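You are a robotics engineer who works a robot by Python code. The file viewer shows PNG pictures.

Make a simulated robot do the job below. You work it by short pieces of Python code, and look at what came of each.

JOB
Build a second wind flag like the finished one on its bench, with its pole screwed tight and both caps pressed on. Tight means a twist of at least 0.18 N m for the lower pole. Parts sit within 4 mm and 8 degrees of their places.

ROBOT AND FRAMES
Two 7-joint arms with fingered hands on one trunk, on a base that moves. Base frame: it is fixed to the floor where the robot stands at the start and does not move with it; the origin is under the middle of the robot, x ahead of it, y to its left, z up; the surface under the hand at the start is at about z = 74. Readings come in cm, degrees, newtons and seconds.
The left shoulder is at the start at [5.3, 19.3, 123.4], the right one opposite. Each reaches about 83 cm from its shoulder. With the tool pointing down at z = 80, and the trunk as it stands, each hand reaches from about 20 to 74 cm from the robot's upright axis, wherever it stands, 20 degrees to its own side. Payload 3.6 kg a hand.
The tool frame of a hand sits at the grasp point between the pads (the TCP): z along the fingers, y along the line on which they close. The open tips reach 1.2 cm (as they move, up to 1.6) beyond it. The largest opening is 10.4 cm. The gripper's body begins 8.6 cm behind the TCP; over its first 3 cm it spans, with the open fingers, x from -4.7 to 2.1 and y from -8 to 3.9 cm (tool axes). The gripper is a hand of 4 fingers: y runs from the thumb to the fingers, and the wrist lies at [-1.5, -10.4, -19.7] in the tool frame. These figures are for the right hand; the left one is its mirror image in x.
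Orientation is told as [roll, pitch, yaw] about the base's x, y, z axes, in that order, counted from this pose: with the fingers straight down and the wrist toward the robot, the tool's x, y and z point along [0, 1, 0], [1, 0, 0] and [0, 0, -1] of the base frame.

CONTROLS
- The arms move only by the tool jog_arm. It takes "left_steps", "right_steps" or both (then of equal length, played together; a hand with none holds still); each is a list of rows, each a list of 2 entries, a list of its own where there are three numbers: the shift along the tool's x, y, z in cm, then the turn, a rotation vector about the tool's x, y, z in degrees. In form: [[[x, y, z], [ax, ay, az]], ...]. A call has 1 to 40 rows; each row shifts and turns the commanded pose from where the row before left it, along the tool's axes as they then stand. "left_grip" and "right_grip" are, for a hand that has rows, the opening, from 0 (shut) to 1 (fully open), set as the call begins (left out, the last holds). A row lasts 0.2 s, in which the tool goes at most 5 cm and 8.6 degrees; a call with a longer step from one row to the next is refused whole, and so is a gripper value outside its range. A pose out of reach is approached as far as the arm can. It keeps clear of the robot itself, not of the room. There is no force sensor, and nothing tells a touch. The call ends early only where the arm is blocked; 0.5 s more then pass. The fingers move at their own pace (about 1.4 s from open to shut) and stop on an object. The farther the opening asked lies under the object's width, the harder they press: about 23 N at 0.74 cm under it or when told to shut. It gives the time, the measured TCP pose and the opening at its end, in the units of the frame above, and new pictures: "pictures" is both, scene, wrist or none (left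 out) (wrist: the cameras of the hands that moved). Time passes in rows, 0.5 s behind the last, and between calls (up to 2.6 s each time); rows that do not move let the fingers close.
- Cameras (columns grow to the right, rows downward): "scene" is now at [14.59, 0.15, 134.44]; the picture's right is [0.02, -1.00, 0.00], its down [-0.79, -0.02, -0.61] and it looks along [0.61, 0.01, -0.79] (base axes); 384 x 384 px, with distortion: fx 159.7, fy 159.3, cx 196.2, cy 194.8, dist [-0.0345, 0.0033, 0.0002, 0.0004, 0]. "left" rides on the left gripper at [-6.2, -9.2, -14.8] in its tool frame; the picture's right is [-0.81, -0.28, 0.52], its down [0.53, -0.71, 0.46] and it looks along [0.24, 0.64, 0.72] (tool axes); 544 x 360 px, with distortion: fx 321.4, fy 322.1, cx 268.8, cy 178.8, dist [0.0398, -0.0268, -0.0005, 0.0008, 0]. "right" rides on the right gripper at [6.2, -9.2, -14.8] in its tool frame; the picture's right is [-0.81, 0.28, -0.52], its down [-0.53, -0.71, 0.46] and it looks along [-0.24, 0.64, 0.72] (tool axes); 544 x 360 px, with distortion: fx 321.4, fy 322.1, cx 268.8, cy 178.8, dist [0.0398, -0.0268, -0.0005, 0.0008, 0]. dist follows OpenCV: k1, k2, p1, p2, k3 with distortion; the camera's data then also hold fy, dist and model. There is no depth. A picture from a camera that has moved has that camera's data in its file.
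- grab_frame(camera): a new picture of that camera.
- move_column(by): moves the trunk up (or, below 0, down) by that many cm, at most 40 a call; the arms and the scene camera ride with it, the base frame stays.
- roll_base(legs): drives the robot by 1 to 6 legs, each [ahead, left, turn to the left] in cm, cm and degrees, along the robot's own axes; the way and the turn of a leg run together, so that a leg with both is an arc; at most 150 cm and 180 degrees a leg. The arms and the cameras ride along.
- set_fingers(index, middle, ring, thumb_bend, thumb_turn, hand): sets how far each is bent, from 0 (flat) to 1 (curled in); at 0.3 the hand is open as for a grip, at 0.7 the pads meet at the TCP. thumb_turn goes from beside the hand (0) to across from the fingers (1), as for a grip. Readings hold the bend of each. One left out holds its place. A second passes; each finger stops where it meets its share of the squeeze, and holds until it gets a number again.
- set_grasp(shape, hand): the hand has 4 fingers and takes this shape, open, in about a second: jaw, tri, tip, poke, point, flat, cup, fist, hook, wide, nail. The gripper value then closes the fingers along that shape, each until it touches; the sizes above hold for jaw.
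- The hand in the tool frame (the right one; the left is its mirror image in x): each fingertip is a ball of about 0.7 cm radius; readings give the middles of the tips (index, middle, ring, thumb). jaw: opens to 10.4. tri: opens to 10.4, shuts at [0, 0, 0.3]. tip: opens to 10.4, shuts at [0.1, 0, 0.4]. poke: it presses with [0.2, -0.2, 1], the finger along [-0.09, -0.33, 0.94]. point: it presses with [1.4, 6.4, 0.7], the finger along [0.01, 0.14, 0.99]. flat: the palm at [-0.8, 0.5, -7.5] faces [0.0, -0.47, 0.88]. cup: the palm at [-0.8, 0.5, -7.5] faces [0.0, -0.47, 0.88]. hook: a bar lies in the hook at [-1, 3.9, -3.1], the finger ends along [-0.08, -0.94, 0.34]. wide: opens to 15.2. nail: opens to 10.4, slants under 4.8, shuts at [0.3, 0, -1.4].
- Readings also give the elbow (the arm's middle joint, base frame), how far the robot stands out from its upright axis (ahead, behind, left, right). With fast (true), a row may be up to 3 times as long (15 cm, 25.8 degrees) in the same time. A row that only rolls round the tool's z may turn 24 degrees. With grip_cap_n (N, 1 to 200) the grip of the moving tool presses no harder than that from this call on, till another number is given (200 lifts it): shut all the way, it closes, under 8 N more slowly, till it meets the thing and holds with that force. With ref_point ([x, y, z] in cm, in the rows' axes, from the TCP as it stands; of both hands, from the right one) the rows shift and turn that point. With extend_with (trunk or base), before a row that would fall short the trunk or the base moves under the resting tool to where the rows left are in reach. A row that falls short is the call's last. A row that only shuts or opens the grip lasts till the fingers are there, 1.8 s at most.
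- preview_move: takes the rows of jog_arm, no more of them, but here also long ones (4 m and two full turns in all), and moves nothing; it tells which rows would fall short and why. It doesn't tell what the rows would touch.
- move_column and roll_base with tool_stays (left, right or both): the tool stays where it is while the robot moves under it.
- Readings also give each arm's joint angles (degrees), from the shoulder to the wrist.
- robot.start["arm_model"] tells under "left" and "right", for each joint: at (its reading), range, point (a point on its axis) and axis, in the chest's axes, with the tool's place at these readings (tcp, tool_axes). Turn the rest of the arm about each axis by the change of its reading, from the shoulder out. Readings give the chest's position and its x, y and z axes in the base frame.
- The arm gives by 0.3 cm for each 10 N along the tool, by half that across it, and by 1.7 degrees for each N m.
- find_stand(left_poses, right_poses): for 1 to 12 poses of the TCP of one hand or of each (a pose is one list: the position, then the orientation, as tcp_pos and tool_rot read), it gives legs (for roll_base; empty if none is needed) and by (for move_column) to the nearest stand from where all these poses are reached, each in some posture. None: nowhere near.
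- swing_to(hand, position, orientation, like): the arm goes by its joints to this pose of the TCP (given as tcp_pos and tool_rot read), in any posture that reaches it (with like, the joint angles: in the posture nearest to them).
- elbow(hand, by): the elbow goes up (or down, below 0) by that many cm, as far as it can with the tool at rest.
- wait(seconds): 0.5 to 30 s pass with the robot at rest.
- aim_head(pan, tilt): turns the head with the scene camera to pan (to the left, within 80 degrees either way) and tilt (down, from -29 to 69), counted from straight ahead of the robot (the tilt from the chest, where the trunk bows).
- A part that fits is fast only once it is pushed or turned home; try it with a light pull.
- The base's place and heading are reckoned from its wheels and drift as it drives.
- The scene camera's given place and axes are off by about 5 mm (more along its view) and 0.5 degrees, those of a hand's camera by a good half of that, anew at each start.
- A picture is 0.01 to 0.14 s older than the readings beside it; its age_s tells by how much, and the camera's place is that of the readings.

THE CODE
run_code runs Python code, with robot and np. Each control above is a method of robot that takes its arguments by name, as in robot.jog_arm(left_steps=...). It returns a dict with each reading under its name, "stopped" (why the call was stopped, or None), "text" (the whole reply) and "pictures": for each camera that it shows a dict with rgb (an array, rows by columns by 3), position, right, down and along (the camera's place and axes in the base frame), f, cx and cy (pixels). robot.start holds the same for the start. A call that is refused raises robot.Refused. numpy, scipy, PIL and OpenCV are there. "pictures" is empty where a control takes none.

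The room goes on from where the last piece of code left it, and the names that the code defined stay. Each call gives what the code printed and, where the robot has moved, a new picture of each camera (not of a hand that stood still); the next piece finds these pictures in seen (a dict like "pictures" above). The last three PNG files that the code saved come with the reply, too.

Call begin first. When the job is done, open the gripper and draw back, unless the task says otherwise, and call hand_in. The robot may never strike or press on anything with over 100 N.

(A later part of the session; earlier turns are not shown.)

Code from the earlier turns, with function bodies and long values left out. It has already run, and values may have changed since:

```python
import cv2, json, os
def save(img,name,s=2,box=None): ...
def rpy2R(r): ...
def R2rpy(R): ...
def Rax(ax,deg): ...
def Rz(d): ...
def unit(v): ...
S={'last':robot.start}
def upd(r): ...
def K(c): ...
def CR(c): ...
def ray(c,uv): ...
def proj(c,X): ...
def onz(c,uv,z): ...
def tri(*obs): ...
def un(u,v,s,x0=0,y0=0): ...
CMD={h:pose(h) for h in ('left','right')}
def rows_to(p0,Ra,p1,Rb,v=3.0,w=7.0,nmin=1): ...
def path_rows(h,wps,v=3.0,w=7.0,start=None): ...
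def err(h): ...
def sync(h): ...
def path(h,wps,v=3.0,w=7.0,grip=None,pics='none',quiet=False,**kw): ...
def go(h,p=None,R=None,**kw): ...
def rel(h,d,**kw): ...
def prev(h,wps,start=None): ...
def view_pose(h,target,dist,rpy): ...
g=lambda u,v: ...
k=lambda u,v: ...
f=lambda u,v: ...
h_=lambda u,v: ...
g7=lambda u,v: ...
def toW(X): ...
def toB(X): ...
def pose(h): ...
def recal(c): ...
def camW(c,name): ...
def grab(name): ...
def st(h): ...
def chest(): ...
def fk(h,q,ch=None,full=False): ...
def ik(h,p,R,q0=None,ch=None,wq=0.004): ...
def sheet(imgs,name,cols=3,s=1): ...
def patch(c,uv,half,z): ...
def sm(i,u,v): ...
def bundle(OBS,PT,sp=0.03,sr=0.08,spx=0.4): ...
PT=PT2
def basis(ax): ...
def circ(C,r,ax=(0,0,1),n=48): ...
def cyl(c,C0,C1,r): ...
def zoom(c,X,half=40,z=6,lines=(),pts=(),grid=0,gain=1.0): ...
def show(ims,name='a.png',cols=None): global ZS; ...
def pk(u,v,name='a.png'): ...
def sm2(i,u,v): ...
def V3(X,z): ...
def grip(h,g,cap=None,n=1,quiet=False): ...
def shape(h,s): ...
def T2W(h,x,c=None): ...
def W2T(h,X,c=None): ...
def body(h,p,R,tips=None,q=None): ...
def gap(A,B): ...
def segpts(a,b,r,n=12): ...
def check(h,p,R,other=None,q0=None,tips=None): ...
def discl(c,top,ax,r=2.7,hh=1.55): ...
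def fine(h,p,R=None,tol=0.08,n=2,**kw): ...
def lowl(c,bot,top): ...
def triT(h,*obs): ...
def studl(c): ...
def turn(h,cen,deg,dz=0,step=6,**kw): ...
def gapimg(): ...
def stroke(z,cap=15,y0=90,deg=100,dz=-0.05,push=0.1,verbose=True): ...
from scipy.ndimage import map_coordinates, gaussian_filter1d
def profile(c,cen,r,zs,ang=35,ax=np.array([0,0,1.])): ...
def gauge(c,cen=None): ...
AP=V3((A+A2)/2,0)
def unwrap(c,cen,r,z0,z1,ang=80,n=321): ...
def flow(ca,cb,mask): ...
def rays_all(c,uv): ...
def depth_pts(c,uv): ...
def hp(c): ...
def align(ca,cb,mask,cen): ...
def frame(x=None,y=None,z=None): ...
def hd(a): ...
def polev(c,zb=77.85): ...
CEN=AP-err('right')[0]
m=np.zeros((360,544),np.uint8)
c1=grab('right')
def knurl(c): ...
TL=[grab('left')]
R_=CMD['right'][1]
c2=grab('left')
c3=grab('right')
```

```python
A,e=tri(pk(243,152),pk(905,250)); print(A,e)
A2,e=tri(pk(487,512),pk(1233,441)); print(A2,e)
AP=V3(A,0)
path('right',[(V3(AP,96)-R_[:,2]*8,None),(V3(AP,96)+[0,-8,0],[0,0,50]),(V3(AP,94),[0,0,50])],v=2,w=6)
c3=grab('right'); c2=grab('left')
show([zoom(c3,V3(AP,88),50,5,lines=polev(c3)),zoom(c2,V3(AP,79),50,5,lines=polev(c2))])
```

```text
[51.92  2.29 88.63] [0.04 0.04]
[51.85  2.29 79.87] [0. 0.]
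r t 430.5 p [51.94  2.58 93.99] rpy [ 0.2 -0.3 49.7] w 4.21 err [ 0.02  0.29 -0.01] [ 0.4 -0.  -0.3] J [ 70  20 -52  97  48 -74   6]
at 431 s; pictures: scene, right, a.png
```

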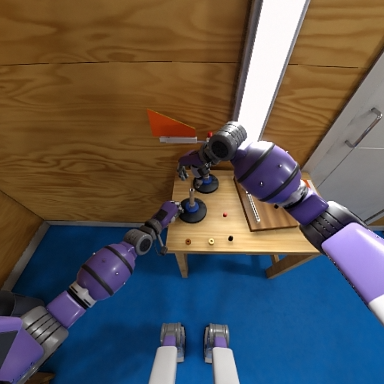

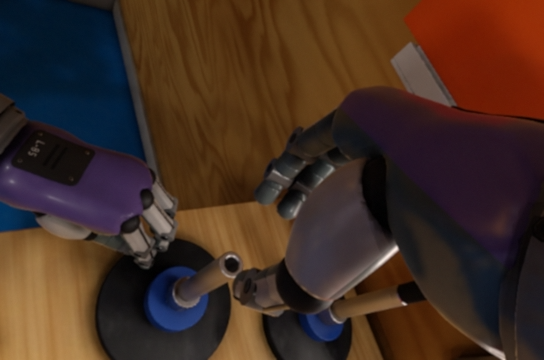

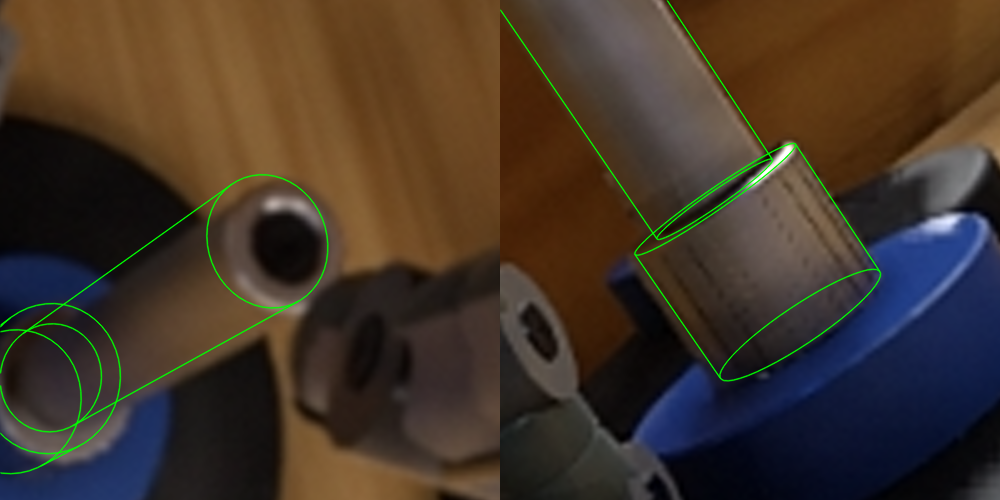

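```python
AP=AP+np.array([0.08,-0.05,0])
m2=np.zeros((360,544),np.uint8)
cv2.fillPoly(m2,[np.array([(60,8),(480,8),(470,60),(330,70),(250,165),(200,175),(140,115),(60,90)]),np.array([(290,325),(390,290),(395,352),(285,352)])],1)
TL=[grab('left')]; print(knurl(TL[-1]))
for it in range(3):
    fine('right',V3(AP,85.6),[0,0,50],v=1.5)
    CEN=AP-err('right')[0]
    grip('right',0,cap=200,n=3,quiet=True)
    turn('right',CEN,-35,step=8); ca=grab('right'); print(S['last']['right_fingertips']); TL.append(grab('left')); print(knurl(TL[-1]))
    grip('right',0.4,quiet=True); cb=grab('right'); print(align(ca,cb,m2,pose('right')[0]),err('right')); TL.append(grab('left')); print(knurl(TL[-1]))
save(np.vstack([unwrap(c,AP,1.28,78.1,79.5) for c in TL]),'a.png',3)
```

```text
5.28
r t 433.3 p [51.91  2.35 85.61] rpy [ 0.2 -0.3 49.7] w 4.21 err [-0.02  0.28  0.04] [ 0.4 -0.  -0.3] J [ 63  20 -54  90  44 -63   1]
r t 437.1 p [51.78  2.63 85.43] rpy [ 0.2 -0.1 15.6] w 0.68 err [-0.23  0.53 -0.14] [ 0.2 -0.   0.6] J [ 57  13 -52  95  14 -77  39]
[[0.78, 0.32, 0.17], [-1.02, 1.56, 0.4], [-2.44, -0.38, -6.6], [0.03, -0.92, 0.25]]
4.47
(array([ 0.24, -0.39,  0.04, -0.31, -0.11, -0.96]), np.float64(0.026220462498035828), np.float32(0.052645143)) (array([-0.16,  0.12, -0.07]), array([ 0.15, -0.17, -0.2 ]))
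5.02
r t 440.5 p [52.02  2.27 85.66] rpy [-0.2 -0.3 49.7] w 4.22 err [-0.08  0.11  0.1 ] [ 0.1 -0.3 -0.3] J [ 64  20 -54  89  44 -63   1]
r t 444.3 p [51.82  2.66 85.58] rpy [ 0.3 -0.1 15.4] w 0.91 err [-0.29  0.51  0.02] [ 0.3 -0.   0.4] J [ 57  13 -53  95  14 -77  40]
[[0.59, 0.41, 0.15], [-1.17, 1.52, 0.45], [-2.45, -0.4, -6.65], [-0.09, -0.98, 0.17]]
4.59
(array([ 0.27, -0.41,  0.03, -0.51, -0.03, -0.66]), np.float64(0.02269341634134401), np.float32(0.051623713)) (array([-0.14,  0.16, -0.03]), array([ 0.03, -0.1 , -0.2 ]))
5.52
r t 448.2 p [51.98  2.37 85.63] rpy [-0.2 -0.2 49.7] w 4.11 err [-0.15  0.28 -0.03] [ 0.  -0.3 -0.3] J [ 64  20 -55  89  44 -63   1]
r t 452.0 p [52.11  2.54 85.63] rpy [ 0.5 -0.5 15.1] w 0.63 err [-0.1   0.47 -0.03] [ 0.6 -0.4  0.1] J [ 58  13 -53  95  14 -77  40]
[[0.84, 0.44, 0.24], [-0.94, 1.31, 0.41], [-2.46, -0.39, -6.6], [-0.69, -1.22, 0.18]]
4.62
(array([ 0.17, -0.3 ,  0.03, -0.53,  0.06, -0.36]), np.float64(0.023768807303269572), np.float32(0.051548805)) (array([-0.07,  0.13,  0.01]), array([ 0.17, -0.26, -0.3 ]))
4.89
at 454 s; pictures: scene, right, a.png
```

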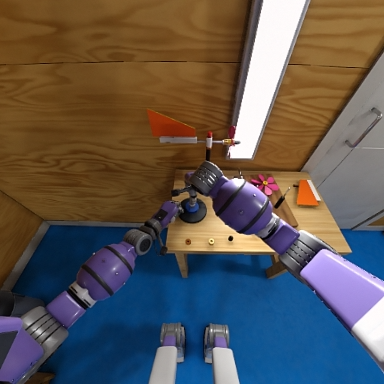

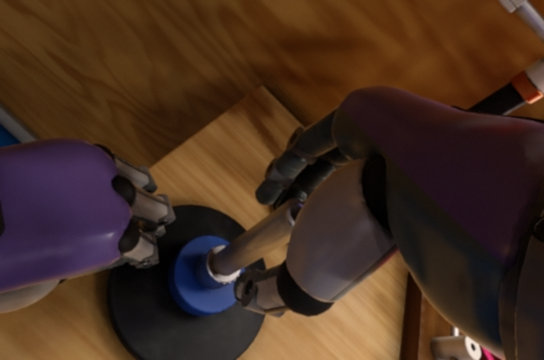

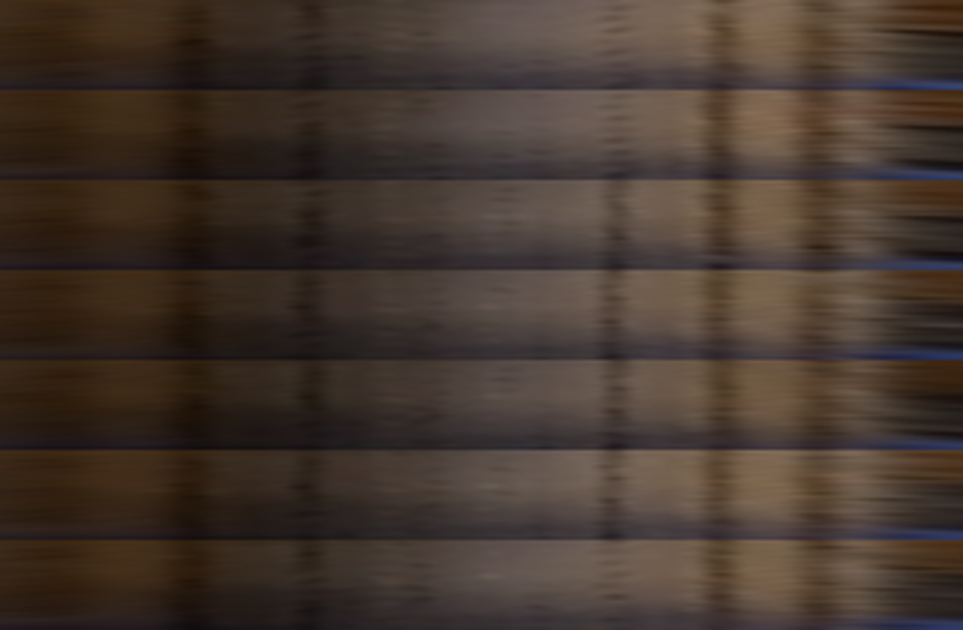

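```python
rel('right',[0,0,11],v=2,quiet=True)
rel('left',[0,0,3],v=1,quiet=True); rel('left',[-2,7,4],v=2,quiet=True)
Pn=PT['pin']
path('right',[([50,-15,97],[0,0,10]),(V3(Pn,96),[0,0,0]),(V3(Pn,91.5),[0,0,0])],v=2.5)
c3=grab('right')
def upl(c,tip,ax,lp=5.95,lb=6.8): return cyl(c,tip,tip-ax*lp,.27)+cyl(c,tip-ax*lp,tip-ax*(lp+lb),.85)
UP=np.array([0,0,1.])
show([zoom(c3,V3(Pn,84),90,5,lines=upl(c3,Pn,UP))])
```

```text
r t 462.1 p [ 53.33 -34.65  91.47] rpy [-0.   0.2  0.2] w 4.29 err [-0.25  0.14 -0.03] [-0.   0.2  0.2] J [ 44  52 -18 100  44 -69  20]
at 462 s; pictures: scene, right, left, a.png
```

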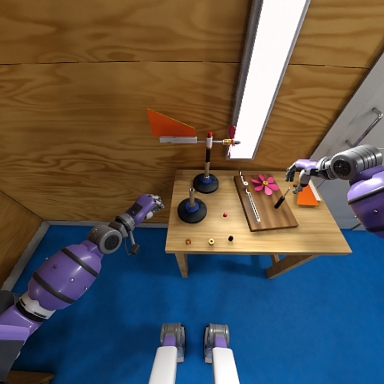

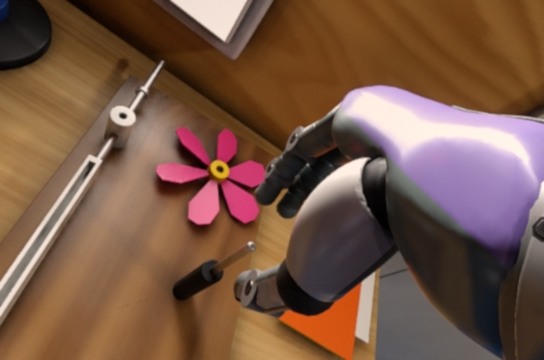

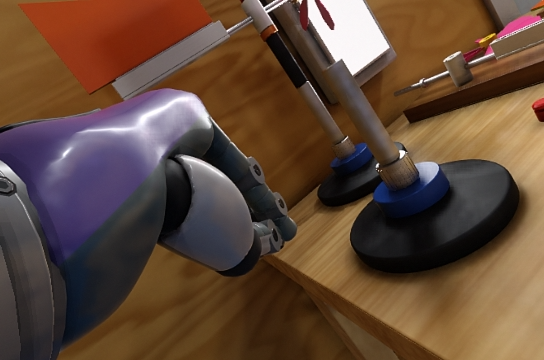

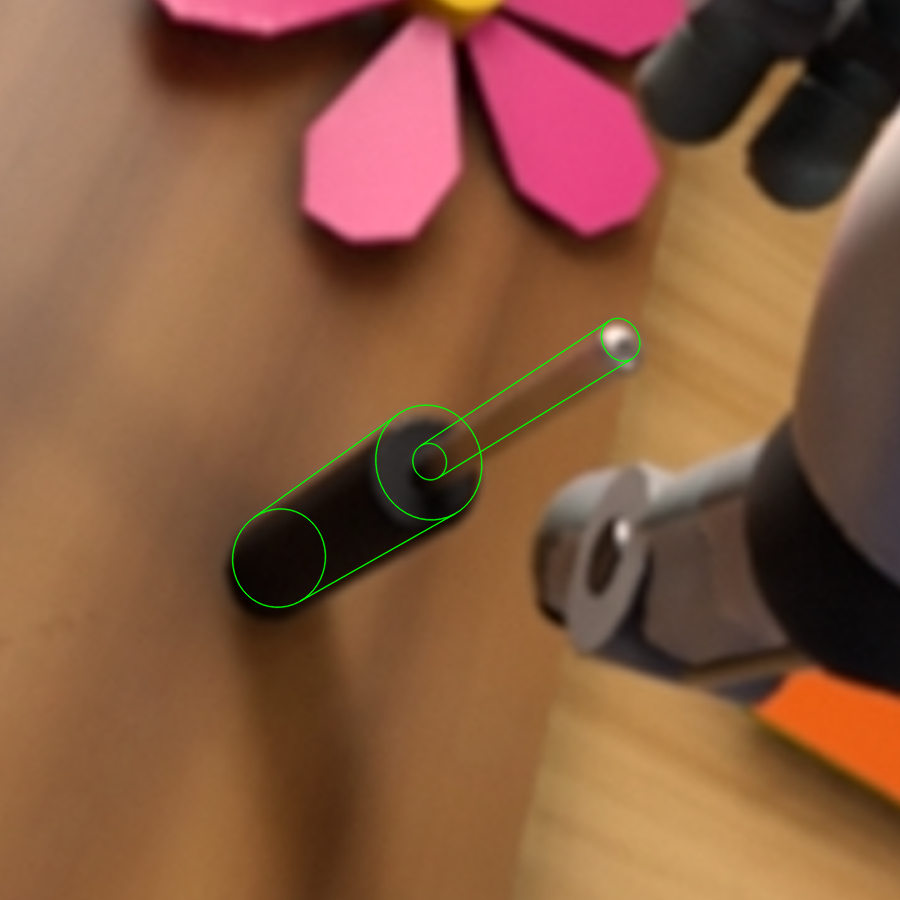

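```python
c_,uv=pk(425,472); Ub=onz(c_,uv,83.3); print(Ub)
upd(robot.elbow(hand='right',by=-4))
fine('right',V3(Ub,86),[0,0,0],v=1.5)
fine('right',V3(Ub,82.9),[0,0,0],v=1.0)
c2=grab('right')
grip('right',0,cap=14,n=2); c3=grab('right'); st('right')
show([zoom(cc,V3(Ub,82),70,5,lines=upl(cc,V3(Ub,89.25),UP)) for cc in(c2,c3)])
```

```text
[ 53.41 -34.8   83.3 ]
r t 464.1 p [ 53.38 -34.89  86.05] rpy [0.1 0.2 0.1] w 4.29 err [-0.29  0.05  0.01] [0.1 0.2 0.1] J [ 38  40  -8  94  36 -67  10]
r t 465.3 p [ 53.49 -34.73  82.9 ] rpy [0.1 0.2 0.1] w 4.29 err [-0.2   0.12  0.01] [0.1 0.2 0.1] J [ 37  38 -10  90  35 -63   8]
grip 0 w 1.03 tips [[0.84, 1.11, 0.38], [-0.84, 1.24, 0.26], [-2.51, -0.67, -5.96], [-0.08, -1.28, 0.37]] bend [0.66, 0.67, 0.98, 0.66, 1.0]
r t 467.5 p [ 53.48 -34.74  82.89] rpy [0.1 0.2 0.1] w 1.03 err [-0.21  0.11 -0.  ] [0.1 0.2 0.1] J [ 37  38 -10  90  35 -63   8]
at 468 s; pictures: scene, right, a.png
```

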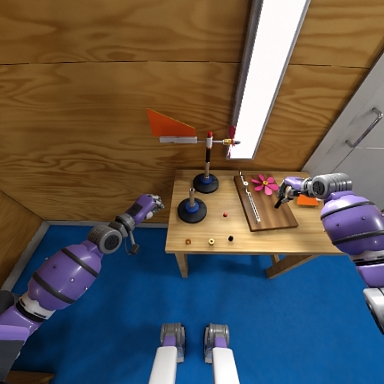

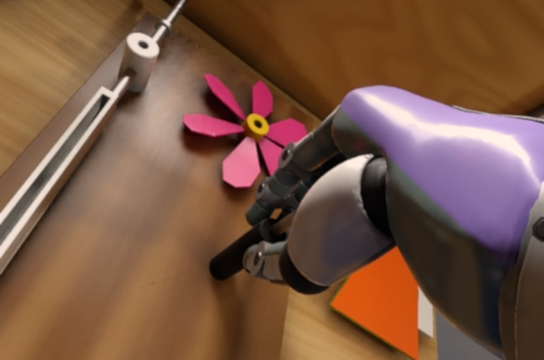

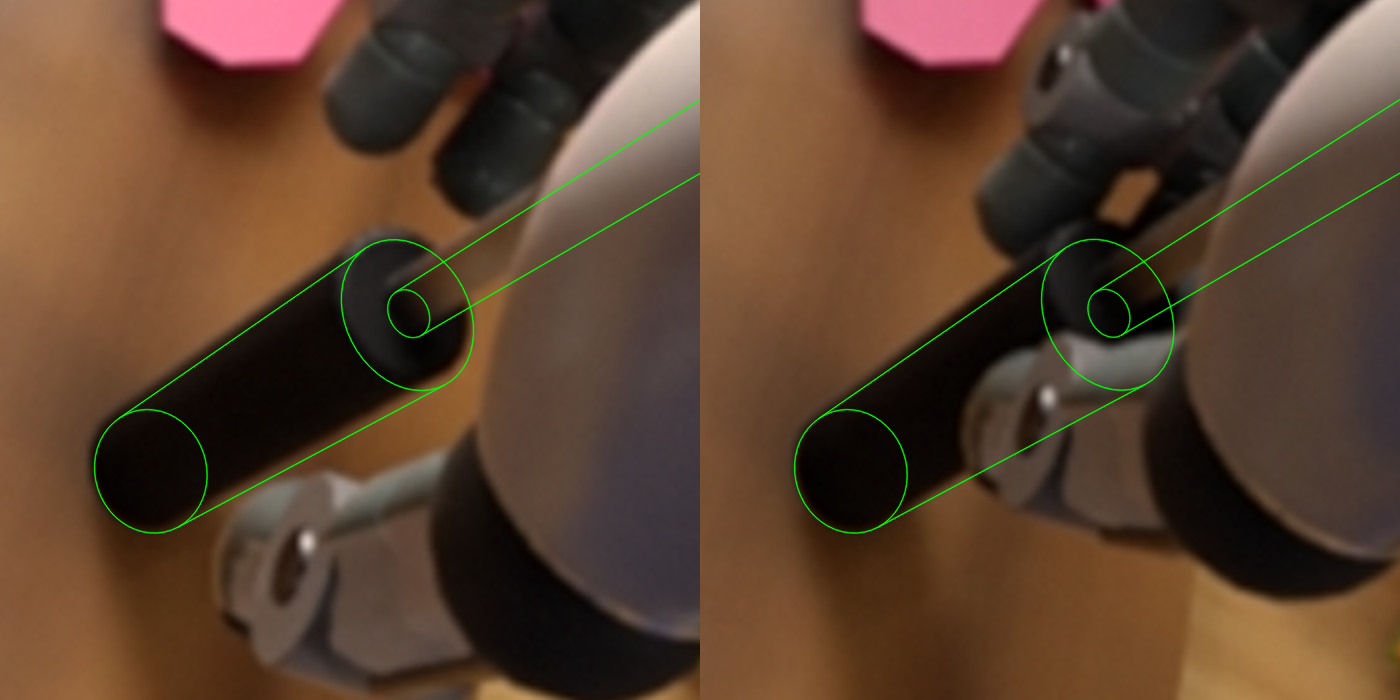

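```python
for dz in(0.5,1,1.5,2): rel('right',[0,0,dz],v=0.5)
c3=grab('right'); print(S['last']['right_fingertips'])
show([zoom(c3,T2W('right',[0,0,5]),70,6,gain=1.3)])
```

```text
r t 468.2 p [ 53.64 -34.67  83.38] rpy [0.1 0.2 0.1] w 0.92 err [-0.05  0.18 -0.01] [0.1 0.2 0.1] J [ 37  38  -9  90  35 -63   8]
r t 469.0 p [ 53.65 -34.72  84.33] rpy [0.  0.2 0.1] w 0.95 err [-0.05  0.12 -0.06] [-0.   0.2  0.1] J [ 38  39  -9  92  36 -65   9]
r t 469.9 p [ 53.52 -34.69  85.95] rpy [0.  0.2 0.1] w 0.94 err [-0.17  0.16  0.06] [-0.   0.2  0.1] J [ 38  40  -9  94  36 -67  10]
r t 471.1 p [ 53.49 -34.82  87.86] rpy [0.  0.2 0.1] w 0.94 err [-0.2   0.02 -0.03] [-0.   0.2  0.1] J [ 39  41  -8  96  37 -70  10]
[[0.86, 1.1, 0.44], [-0.82, 1.14, 0.27], [-2.44, -0.49, -6.47], [0.04, -1.34, 0.29]]
at 471 s; pictures: scene, right, a.png
```

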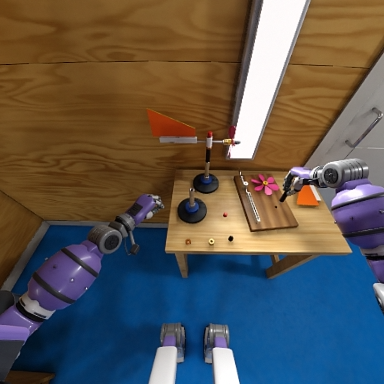

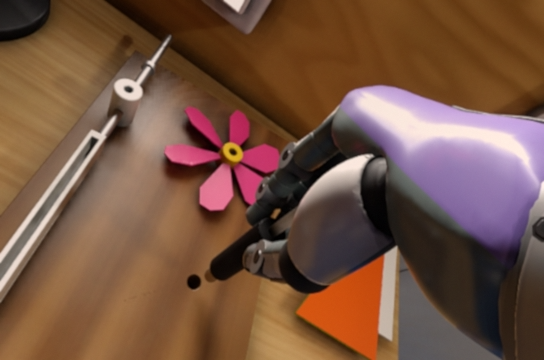

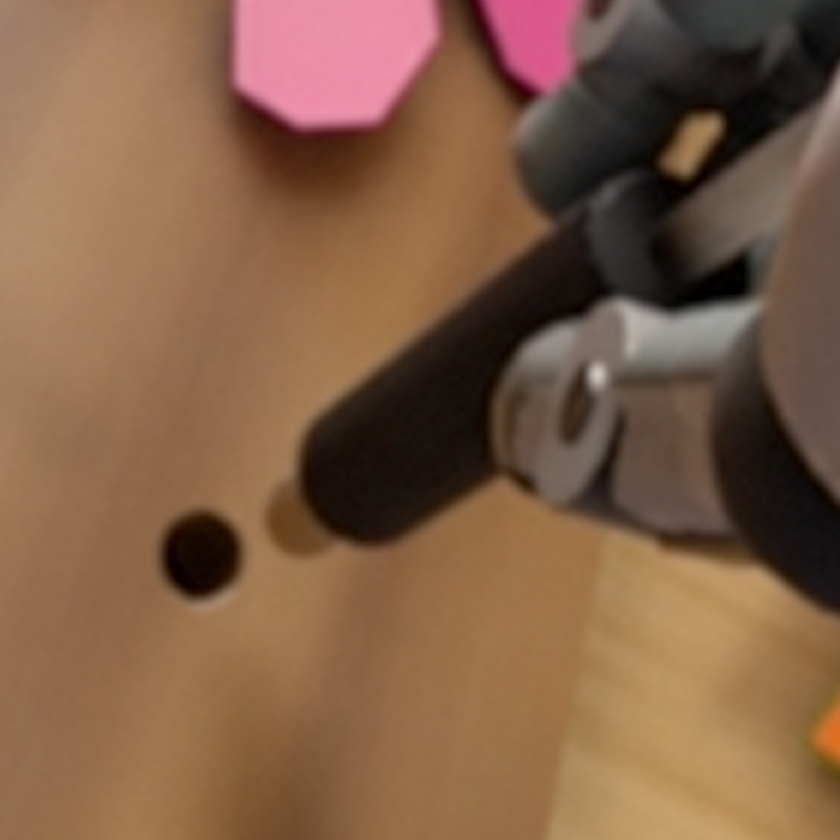

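```python
OBL=view_pose('left',V3(AP,90),26,[0,-45,-35])
check('left',*OBL,other=(V3(AP,99),[0,0,35])); check('right',V3(AP,99),[0,0,35],other=OBL)
go('left',*OBL,v=2)
path('right',[([52,-33,101],[0,0,5]),([50,-15,101],[0,0,25]),(V3(AP,100),[0,0,35])],v=2.5)
c2=grab('left');c3=grab('right')
def uplT(c,tip,ax,lp=5.95,lb=6.8,ls=2.0): return cyl(c,tip,tip-ax*lp,.27)+cyl(c,tip-ax*lp,tip-ax*(lp+lb),.8)+cyl(c,tip-ax*(lp+lb),tip-ax*(lp+lb+ls),.48)
tipT=np.array([0,0,-6.35])
show([zoom(cc,V3(AP,z),hf,720/2/hf,gain=1.3,lines=polev(cc)+uplT(cc,T2W('right',tipT),-pose('right')[1][:,2])) for cc,z,hf in((c2,94,90),(c3,91,45))])
```

```text
l [50.26 13.69 92.99] q [ 23  46 -23 113  58 -10 -16] e0.00 other8.0 table18.0 {'model': np.float64(13.6), 'wall': np.float64(22.1), 'base': np.float64(15.6)}
r [52.    2.24 99.  ] q [ 65   9 -36 103  30 -93  12] e0.00 other8.0 table23.7 {'model': np.float64(8.8), 'wall': np.float64(18.1), 'base': np.float64(18.2)}
l t 472.7 p [50.36 13.53 93.09] rpy [ -0.1 -44.8 -34.7] w 0.0 err [ 0.1  -0.17  0.1 ] [0.1 0.2 0.2] J [ 22  45 -22 113  56 -11 -15]
r t 477.4 p [51.88  2.46 99.96] rpy [ 0.1  0.1 34.9] w 1.02 err [-0.12  0.22 -0.04] [ 0.   0.1 -0.1] J [ 69  12 -41 103  34 -92  18]
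at 477 s; pictures: scene, right, left, a.png
```

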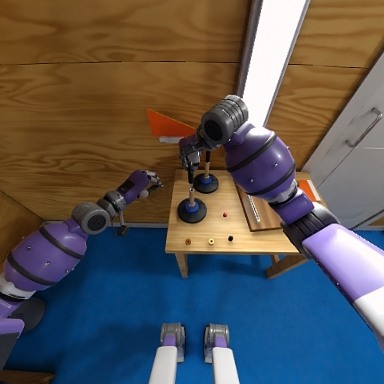

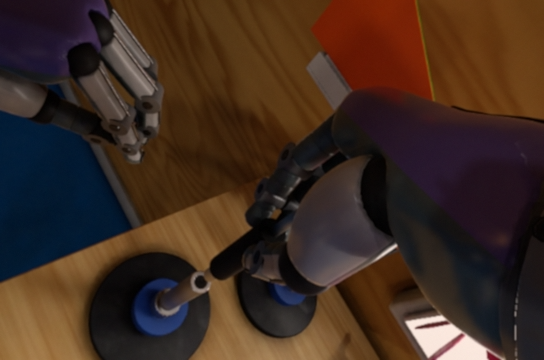

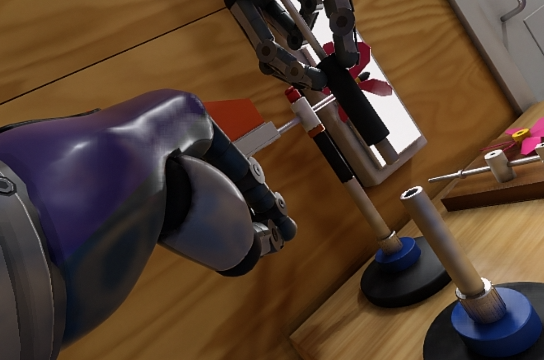

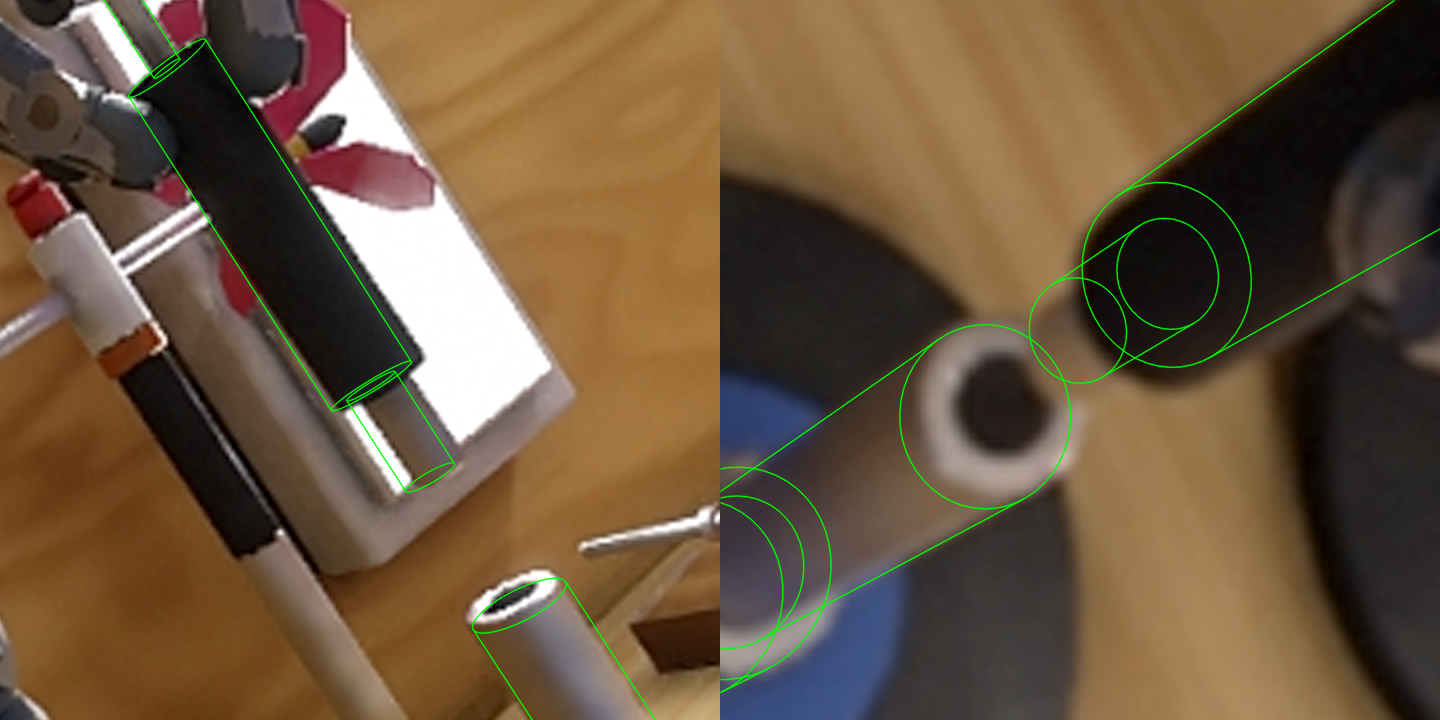

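```python
H,e=tri(pk(512,598),pk(1001,403)); print('hole',H,e)
Bb,e=tri(pk(382,384),pk(1163,296)); print('body bottom',Bb,e,W2T('right',Bb))
topT=np.array([0.0,-0.08,-0.4]); bbT=W2T('right',Bb); axT=unit(bbT-topT); spT=bbT+axT*2.0
print(axT,T2W('right',spT)-H)
d=H+[0,0,0.6]-T2W('right',spT)
rel('right',d,v=1.0)
c2=grab('left');c3=grab('right')
AP=V3(H,0)
def upT(c): 
    R=c['tcp']['right'][1]; return uplT(c,T2W('right',bbT-axT*12.75,c),-R@axT)
show([zoom(cc,V3(AP,z),hf,720/2/hf,gain=1.3,lines=[circ(H,.9),circ(H,.52)]+upT(cc)) for cc,z,hf in((c2,90,45),(c3,90,36))])
```

```text
hole [52.09  2.24 88.76] [0.04 0.04]
body bottom [51.76  2.31 93.47] [0. 0.] [-0.07 -0.17  6.49]
[-0.01 -0.01  1.  ] [-0.35  0.04  2.71]
r t 478.4 p [52.22  2.29 97.88] rpy [ 0.2  0.1 34.8] w 1.02 err [-0.13  0.09 -0.01] [ 0.1  0.2 -0.2] J [ 67  13 -42 102  34 -88  17]
at 478 s; pictures: scene, right, a.png
```

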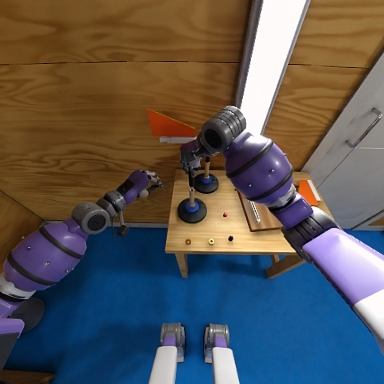

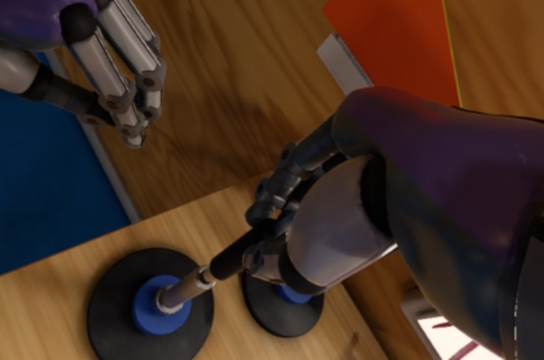

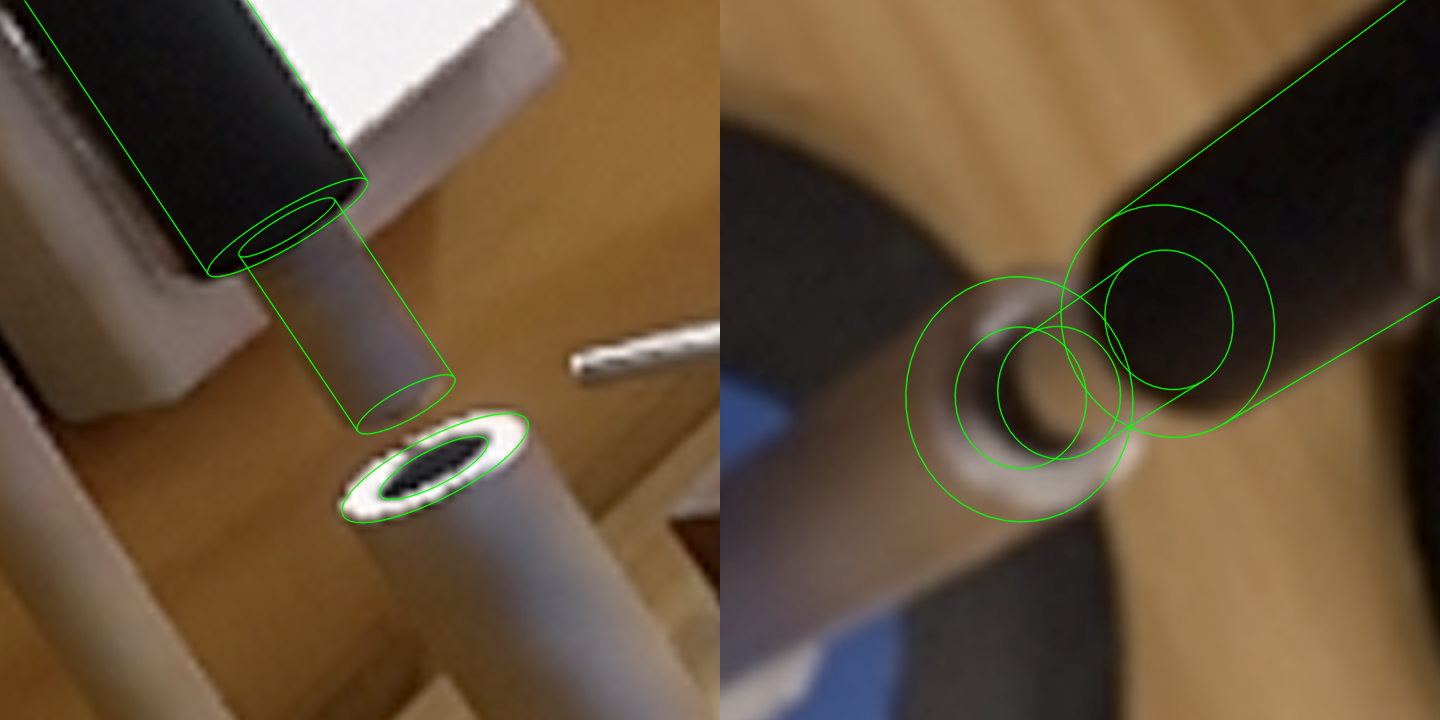

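```python
rel('right',[-0.03,-0.05,0],quiet=True)
ims=[]
for dz in(0.4,0.3,0.3,0.4):
    rel('right',[0,0,-dz],v=0.3); c2=grab('left'); ims.append(zoom(c2,V3(AP,89.5),36,5,gain=1.3))
show(ims)
```

```text
r t 479.5 p [52.17  2.24 97.42] rpy [ 0.2  0.  34.8] w 1.02 err [-0.14  0.09 -0.07] [ 0.2  0.1 -0.2] J [ 66  13 -42 102  33 -88  17]
r t 480.2 p [52.18  2.17 97.24] rpy [ 0.1  0.  34.8] w 1.0 err [-0.14  0.03  0.05] [ 0.1  0.1 -0.2] J [ 66  13 -42 102  33 -88  17]
r t 480.8 p [52.35  2.25 96.92] rpy [ 0.1  0.  34.8] w 0.99 err [0.04 0.1  0.03] [ 0.1  0.1 -0.2] J [ 66  13 -42 102  33 -87  17]
r t 481.5 p [52.27  2.27 96.43] rpy [ 0.1  0.  34.8] w 0.99 err [-0.05  0.13 -0.06] [ 0.1  0.1 -0.2] J [ 66  14 -42 101  33 -87  16]
at 482 s; pictures: scene, right, a.png
```

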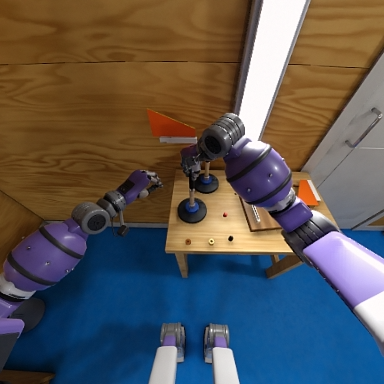

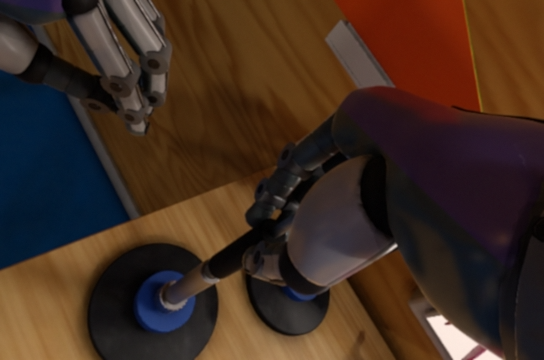

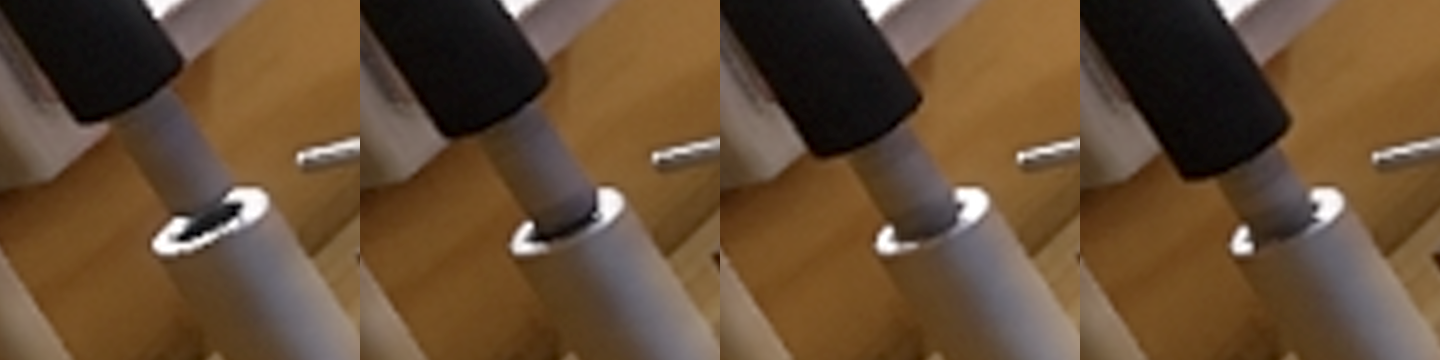

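```python
ims=[]
for dz in(0.4,0.4,0.3,0.3):
    rel('right',[0,0,-dz],v=0.3); c2=grab('left'); ims.append(zoom(c2,V3(AP,89.5),36,5,gain=1.3))
show(ims); print(S['last']['right_fingertips'])
```

```text
r t 482.2 p [52.41  2.3  96.01] rpy [ 0.1  0.  34.8] w 0.99 err [ 0.09  0.16 -0.08] [ 0.1  0.1 -0.2] J [ 65  14 -43 101  32 -86  16]
r t 482.9 p [52.38  2.21 95.68] rpy [ 0.1  0.  34.8] w 0.99 err [ 0.07  0.06 -0.01] [ 0.1  0.1 -0.2] J [ 65  14 -43 101  32 -86  16]
r t 483.4 p [52.18  2.12 95.2 ] rpy [ 0.2  0.1 34.8] w 0.99 err [-0.14 -0.03 -0.19] [ 0.1  0.2 -0.2] J [ 64  14 -43 101  32 -85  16]
r t 484.1 p [52.3   2.2  95.25] rpy [ 0.2 -0.1 35. ] w 1.0 err [-0.02  0.05  0.16] [0.2 0.  0. ] J [ 64  14 -43 101  32 -85  16]
[[0.89, 0.92, 0.37], [-0.88, 1.11, 0.3], [-2.44, -0.49, -6.47], [-0.05, -1.45, 0.22]]
at 484 s; pictures: scene, right, a.png
```

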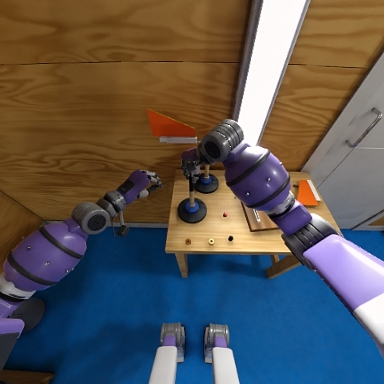

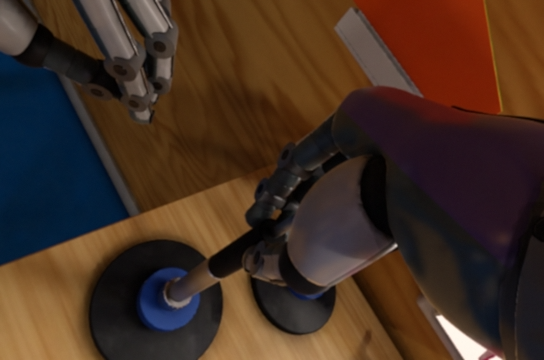

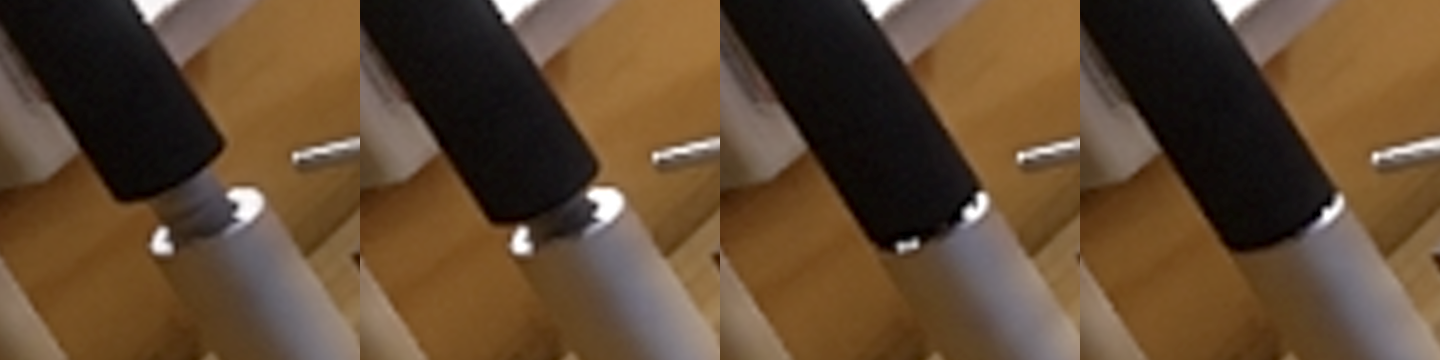

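```python
ims=[]
for dz in(-0.45,0.6,0.3,-0.6):
    rel('right',[0,0,dz],v=0.3); c2=grab('left'); ims.append(zoom(c2,V3(AP,89),30,6,gain=1.3))
show(ims); print(S['last']['right_fingertips'])
```

```text
r t 484.8 p [52.22  2.29 95.23] rpy [ 0.  -0.3 34.8] w 1.03 err [-0.1   0.14  0.59] [ 0.2 -0.2 -0.2] J [ 64  14 -43 101  32 -84  16]
r t 485.6 p [52.23  2.32 95.31] rpy [ 0.2  0.1 34.9] w 1.02 err [-0.09  0.17  0.07] [ 0.1  0.2 -0.1] J [ 64  14 -43 101  32 -85  16]
r t 486.1 p [52.18  2.28 95.41] rpy [ 0.2  0.2 34.9] w 1.0 err [-0.14  0.13 -0.13] [ 0.   0.3 -0.1] J [ 64  14 -43 101  32 -85  16]
r t 486.8 p [52.28  2.28 95.15] rpy [ 0.1 -0.3 34.9] w 1.04 err [-0.04  0.13  0.21] [ 0.3 -0.2 -0.1] J [ 64  14 -43 101  32 -85  16]
[[0.89, 0.92, 0.37], [-0.84, 1.06, 0.28], [-2.44, -0.49, -6.47], [-0.05, -1.45, 0.22]]
at 487 s; pictures: scene, a.png
```

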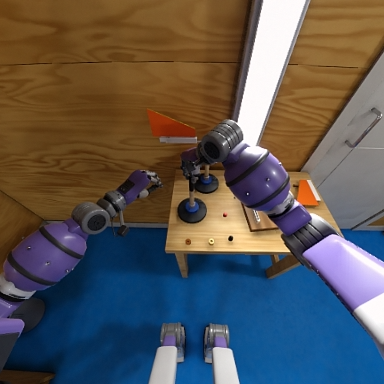

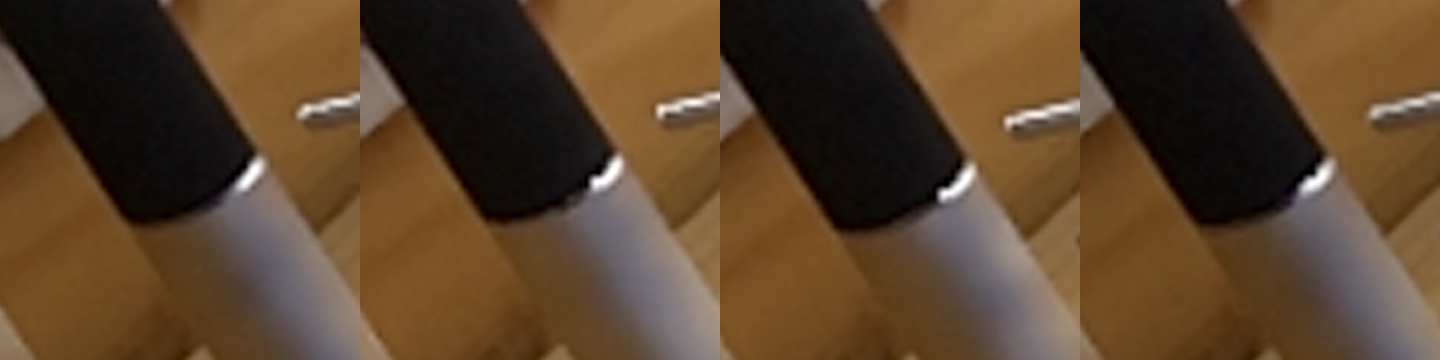

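```python
rel('right',[0,0,0.2],quiet=True)
grip('right',0.42,quiet=True)
rel('right',[-0.1,0,10],v=1.5)
OBL=view_pose('left',V3(AP,98),26,[0,-45,-35]); check('left',*OBL)
go('left',*OBL,v=2)
c2=grab('left');c3=grab('right')
show([zoom(cc,V3(AP,z),hf,720/2/hf,gain=1.3,lines=upl(cc,V3(AP,101.5),UP)) for cc,z,hf in((c2,97,72),(c3,98,60))])
```

```text
r t 490.7 p [ 52.08   2.15 105.18] rpy [ 0.1  0.1 34.9] w 4.32 err [-0.14  0.01  0.04] [ 0.   0.1 -0.1] J [ 77  13 -41 103  40 -96  21]
l [ 50.36  13.69 100.99] q [ 24  44 -13 123  51 -26  -5] e0.00 other7.6 table26.0 {'model': np.float64(12.4), 'wall': np.float64(22.3), 'base': np.float64(22.6)}
l t 492.0 p [ 50.47  13.61 100.85] rpy [ -0.1 -44.8 -34.6] w 0.0 err [ 0.11 -0.08 -0.14] [0.1 0.2 0.3] J [ 24  43 -12 123  51 -27  -6]
at 492 s; pictures: scene, right, left, a.png
```

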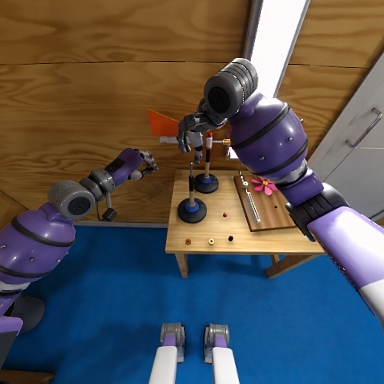

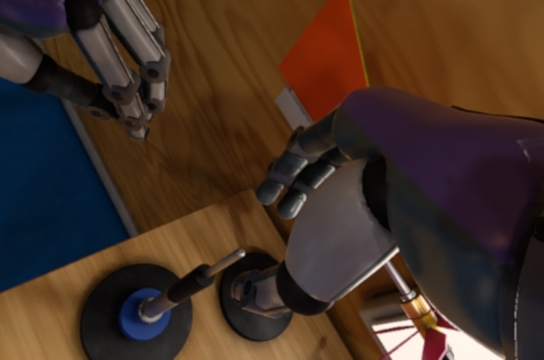

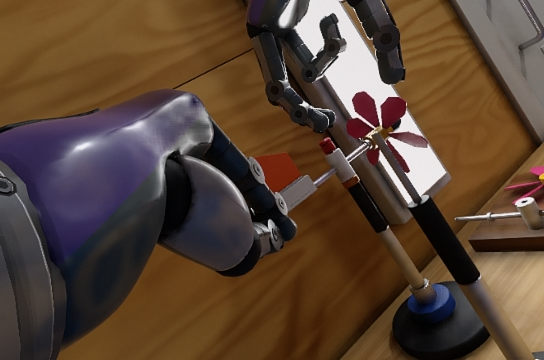

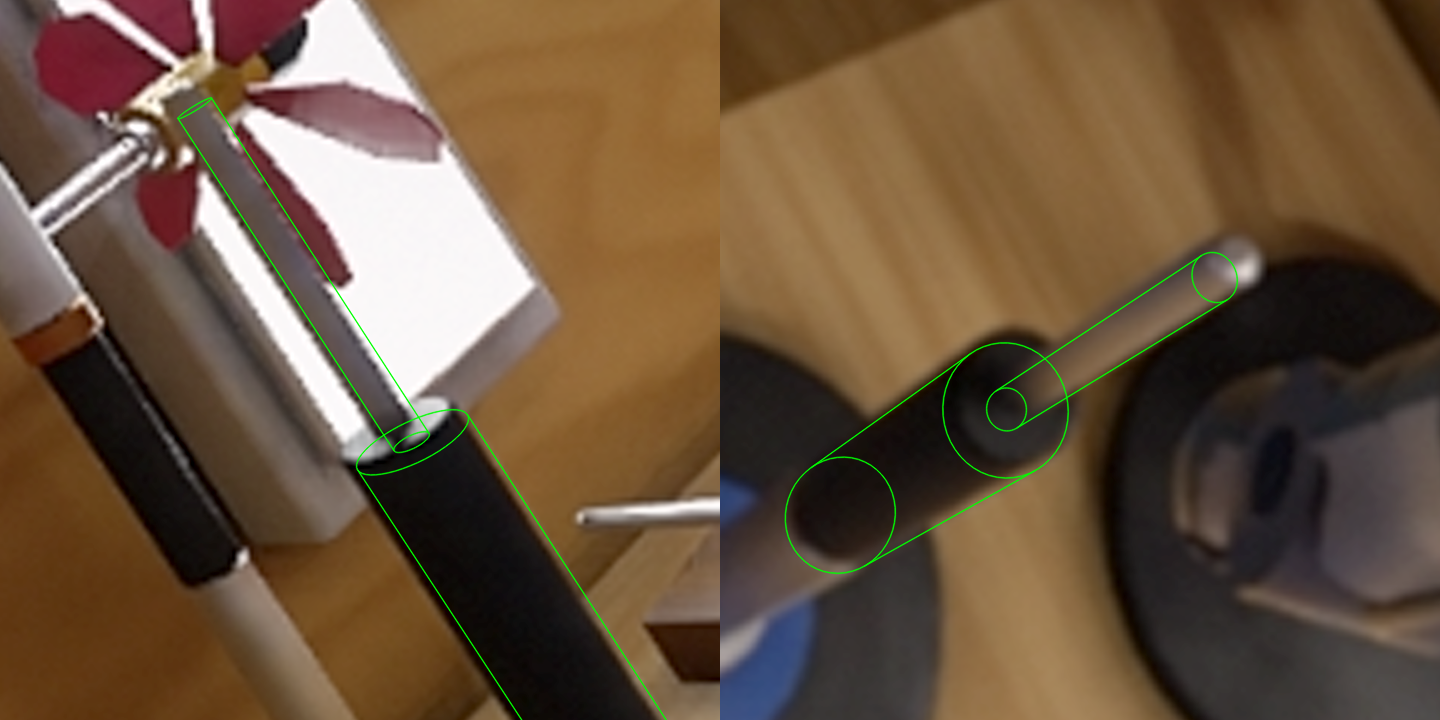

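```python
PIN,e=tri(pk(178,88),pk(1240,258)); print(PIN,e)
SH,e=tri(pk(394,430),pk(1015,398)); print(SH,e)
O=PT['orange']
check('right',V3(O,75.1),[0,0,35]); check('right',V3(O,90),[0,0,35]); check('right',[42,0,105],[0,0,35])
```

```text
[ 52.21   2.24 101.88] [0.04 0.04]
[52.16  2.31 95.82] [0.02 0.02]
r [37.77  3.28 75.1 ] q [ 38  22 -59 106   8 -62  29] e0.00 other16.5 table-0.3 {'model': np.float64(25.0), 'wall': np.float64(32.4), 'base': np.float64(4.0)}
r [37.77  3.28 90.  ] q [ 49  22 -56 127  19 -88  33] e0.00 other10.5 table14.6 {'model': np.float64(23.3), 'wall': np.float64(32.2), 'base': np.float64(14.3)}
r [ 42.   0. 105.] q [  69   18  -41  128   41 -107   32] e0.00 other9.4 table29.6 {'model': np.float64(19.7), 'wall': np.float64(27.9), 'base': np.float64(25.4)}
at 492 s; pictures: none, as the robot has not moved
```

```python
path('right',[([44,-2,105],None),([41,0,95],None),(V3(O,84),None),(V3(O,78.5),None)],v=2.5,grip=0.42)
c3=grab('right')
def ringl(c,top,ax,r,hh,ri): return cyl(c,top,top-ax*hh,r)+[circ(top,ri,ax)]
show([zoom(c3,O,50,6,lines=ringl(c3,O,UP,1.1,.8,.38))])
```

```text
r t 495.8 p [37.8   3.52 78.55] rpy [ 0.1  0.2 34.9] w 4.33 err [0.03 0.23 0.05] [-0.   0.2 -0.1] J [ 41  23 -60 112  10 -68  32]
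at 496 s; pictures: scene, right, a.png
```

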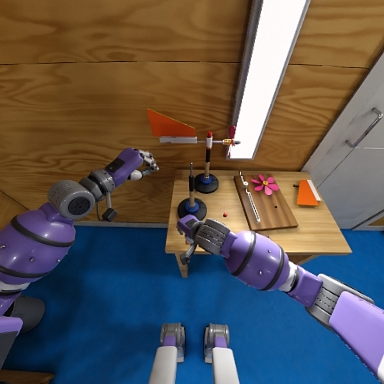

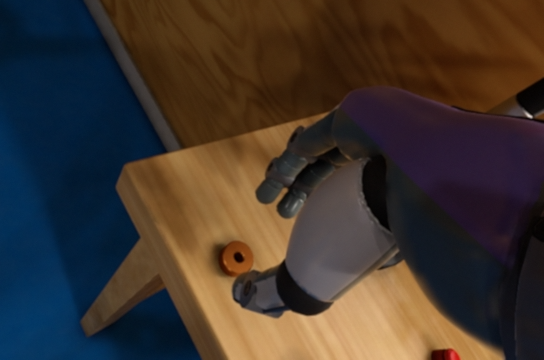

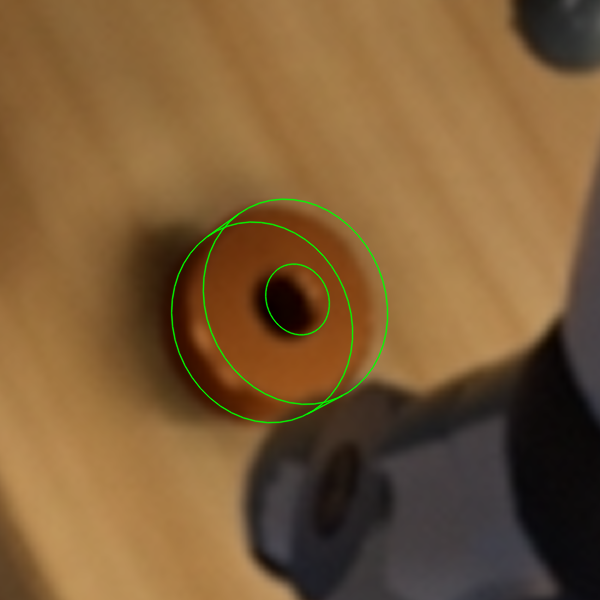

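```python
c_,uv=pk(289,303); O2=onz(c_,uv,74.8); print(O2)
fine('right',V3(O2,75.5),v=1.0,grip=0.36)
for i in range(3):
    rel('right',[0,0,-0.2],v=0.2)
print(S['last']['right_fingertips'])
```

```text
[37.68  3.29 74.8 ]
r t 498.2 p [37.57  3.38 75.36] rpy [ 0.1 -0.1 34.9] w 3.75 err [-0.16  0.15 -0.  ] [ 0.1 -0.  -0.1] J [ 40  23 -62 106   8 -62  33]
r t 498.8 p [37.72  3.25 75.31] rpy [ 0.2  0.1 34.9] w 3.75 err [-0.01  0.02  0.15] [ 0.1  0.2 -0.1] J [ 40  23 -62 106   8 -62  33]
r t 499.1 p [37.77  3.3  75.27] rpy [ 0.2 -0.1 34.9] w 3.76 err [0.04 0.07 0.31] [ 0.2  0.  -0.1] J [ 40  23 -62 106   8 -61  33]
r t 499.7 p [37.77  3.35 75.25] rpy [ 0.2 -0.1 34.8] w 3.79 err [0.04 0.12 0.49] [ 0.2  0.  -0.2] J [ 40  23 -62 106   8 -61  33]
[[0.95, 2.49, 0.4], [-0.88, 2.57, 0.37], [-2.49, -0.74, -5.45], [-0.14, -2.7, 0.32]]
at 500 s; pictures: scene, right
```

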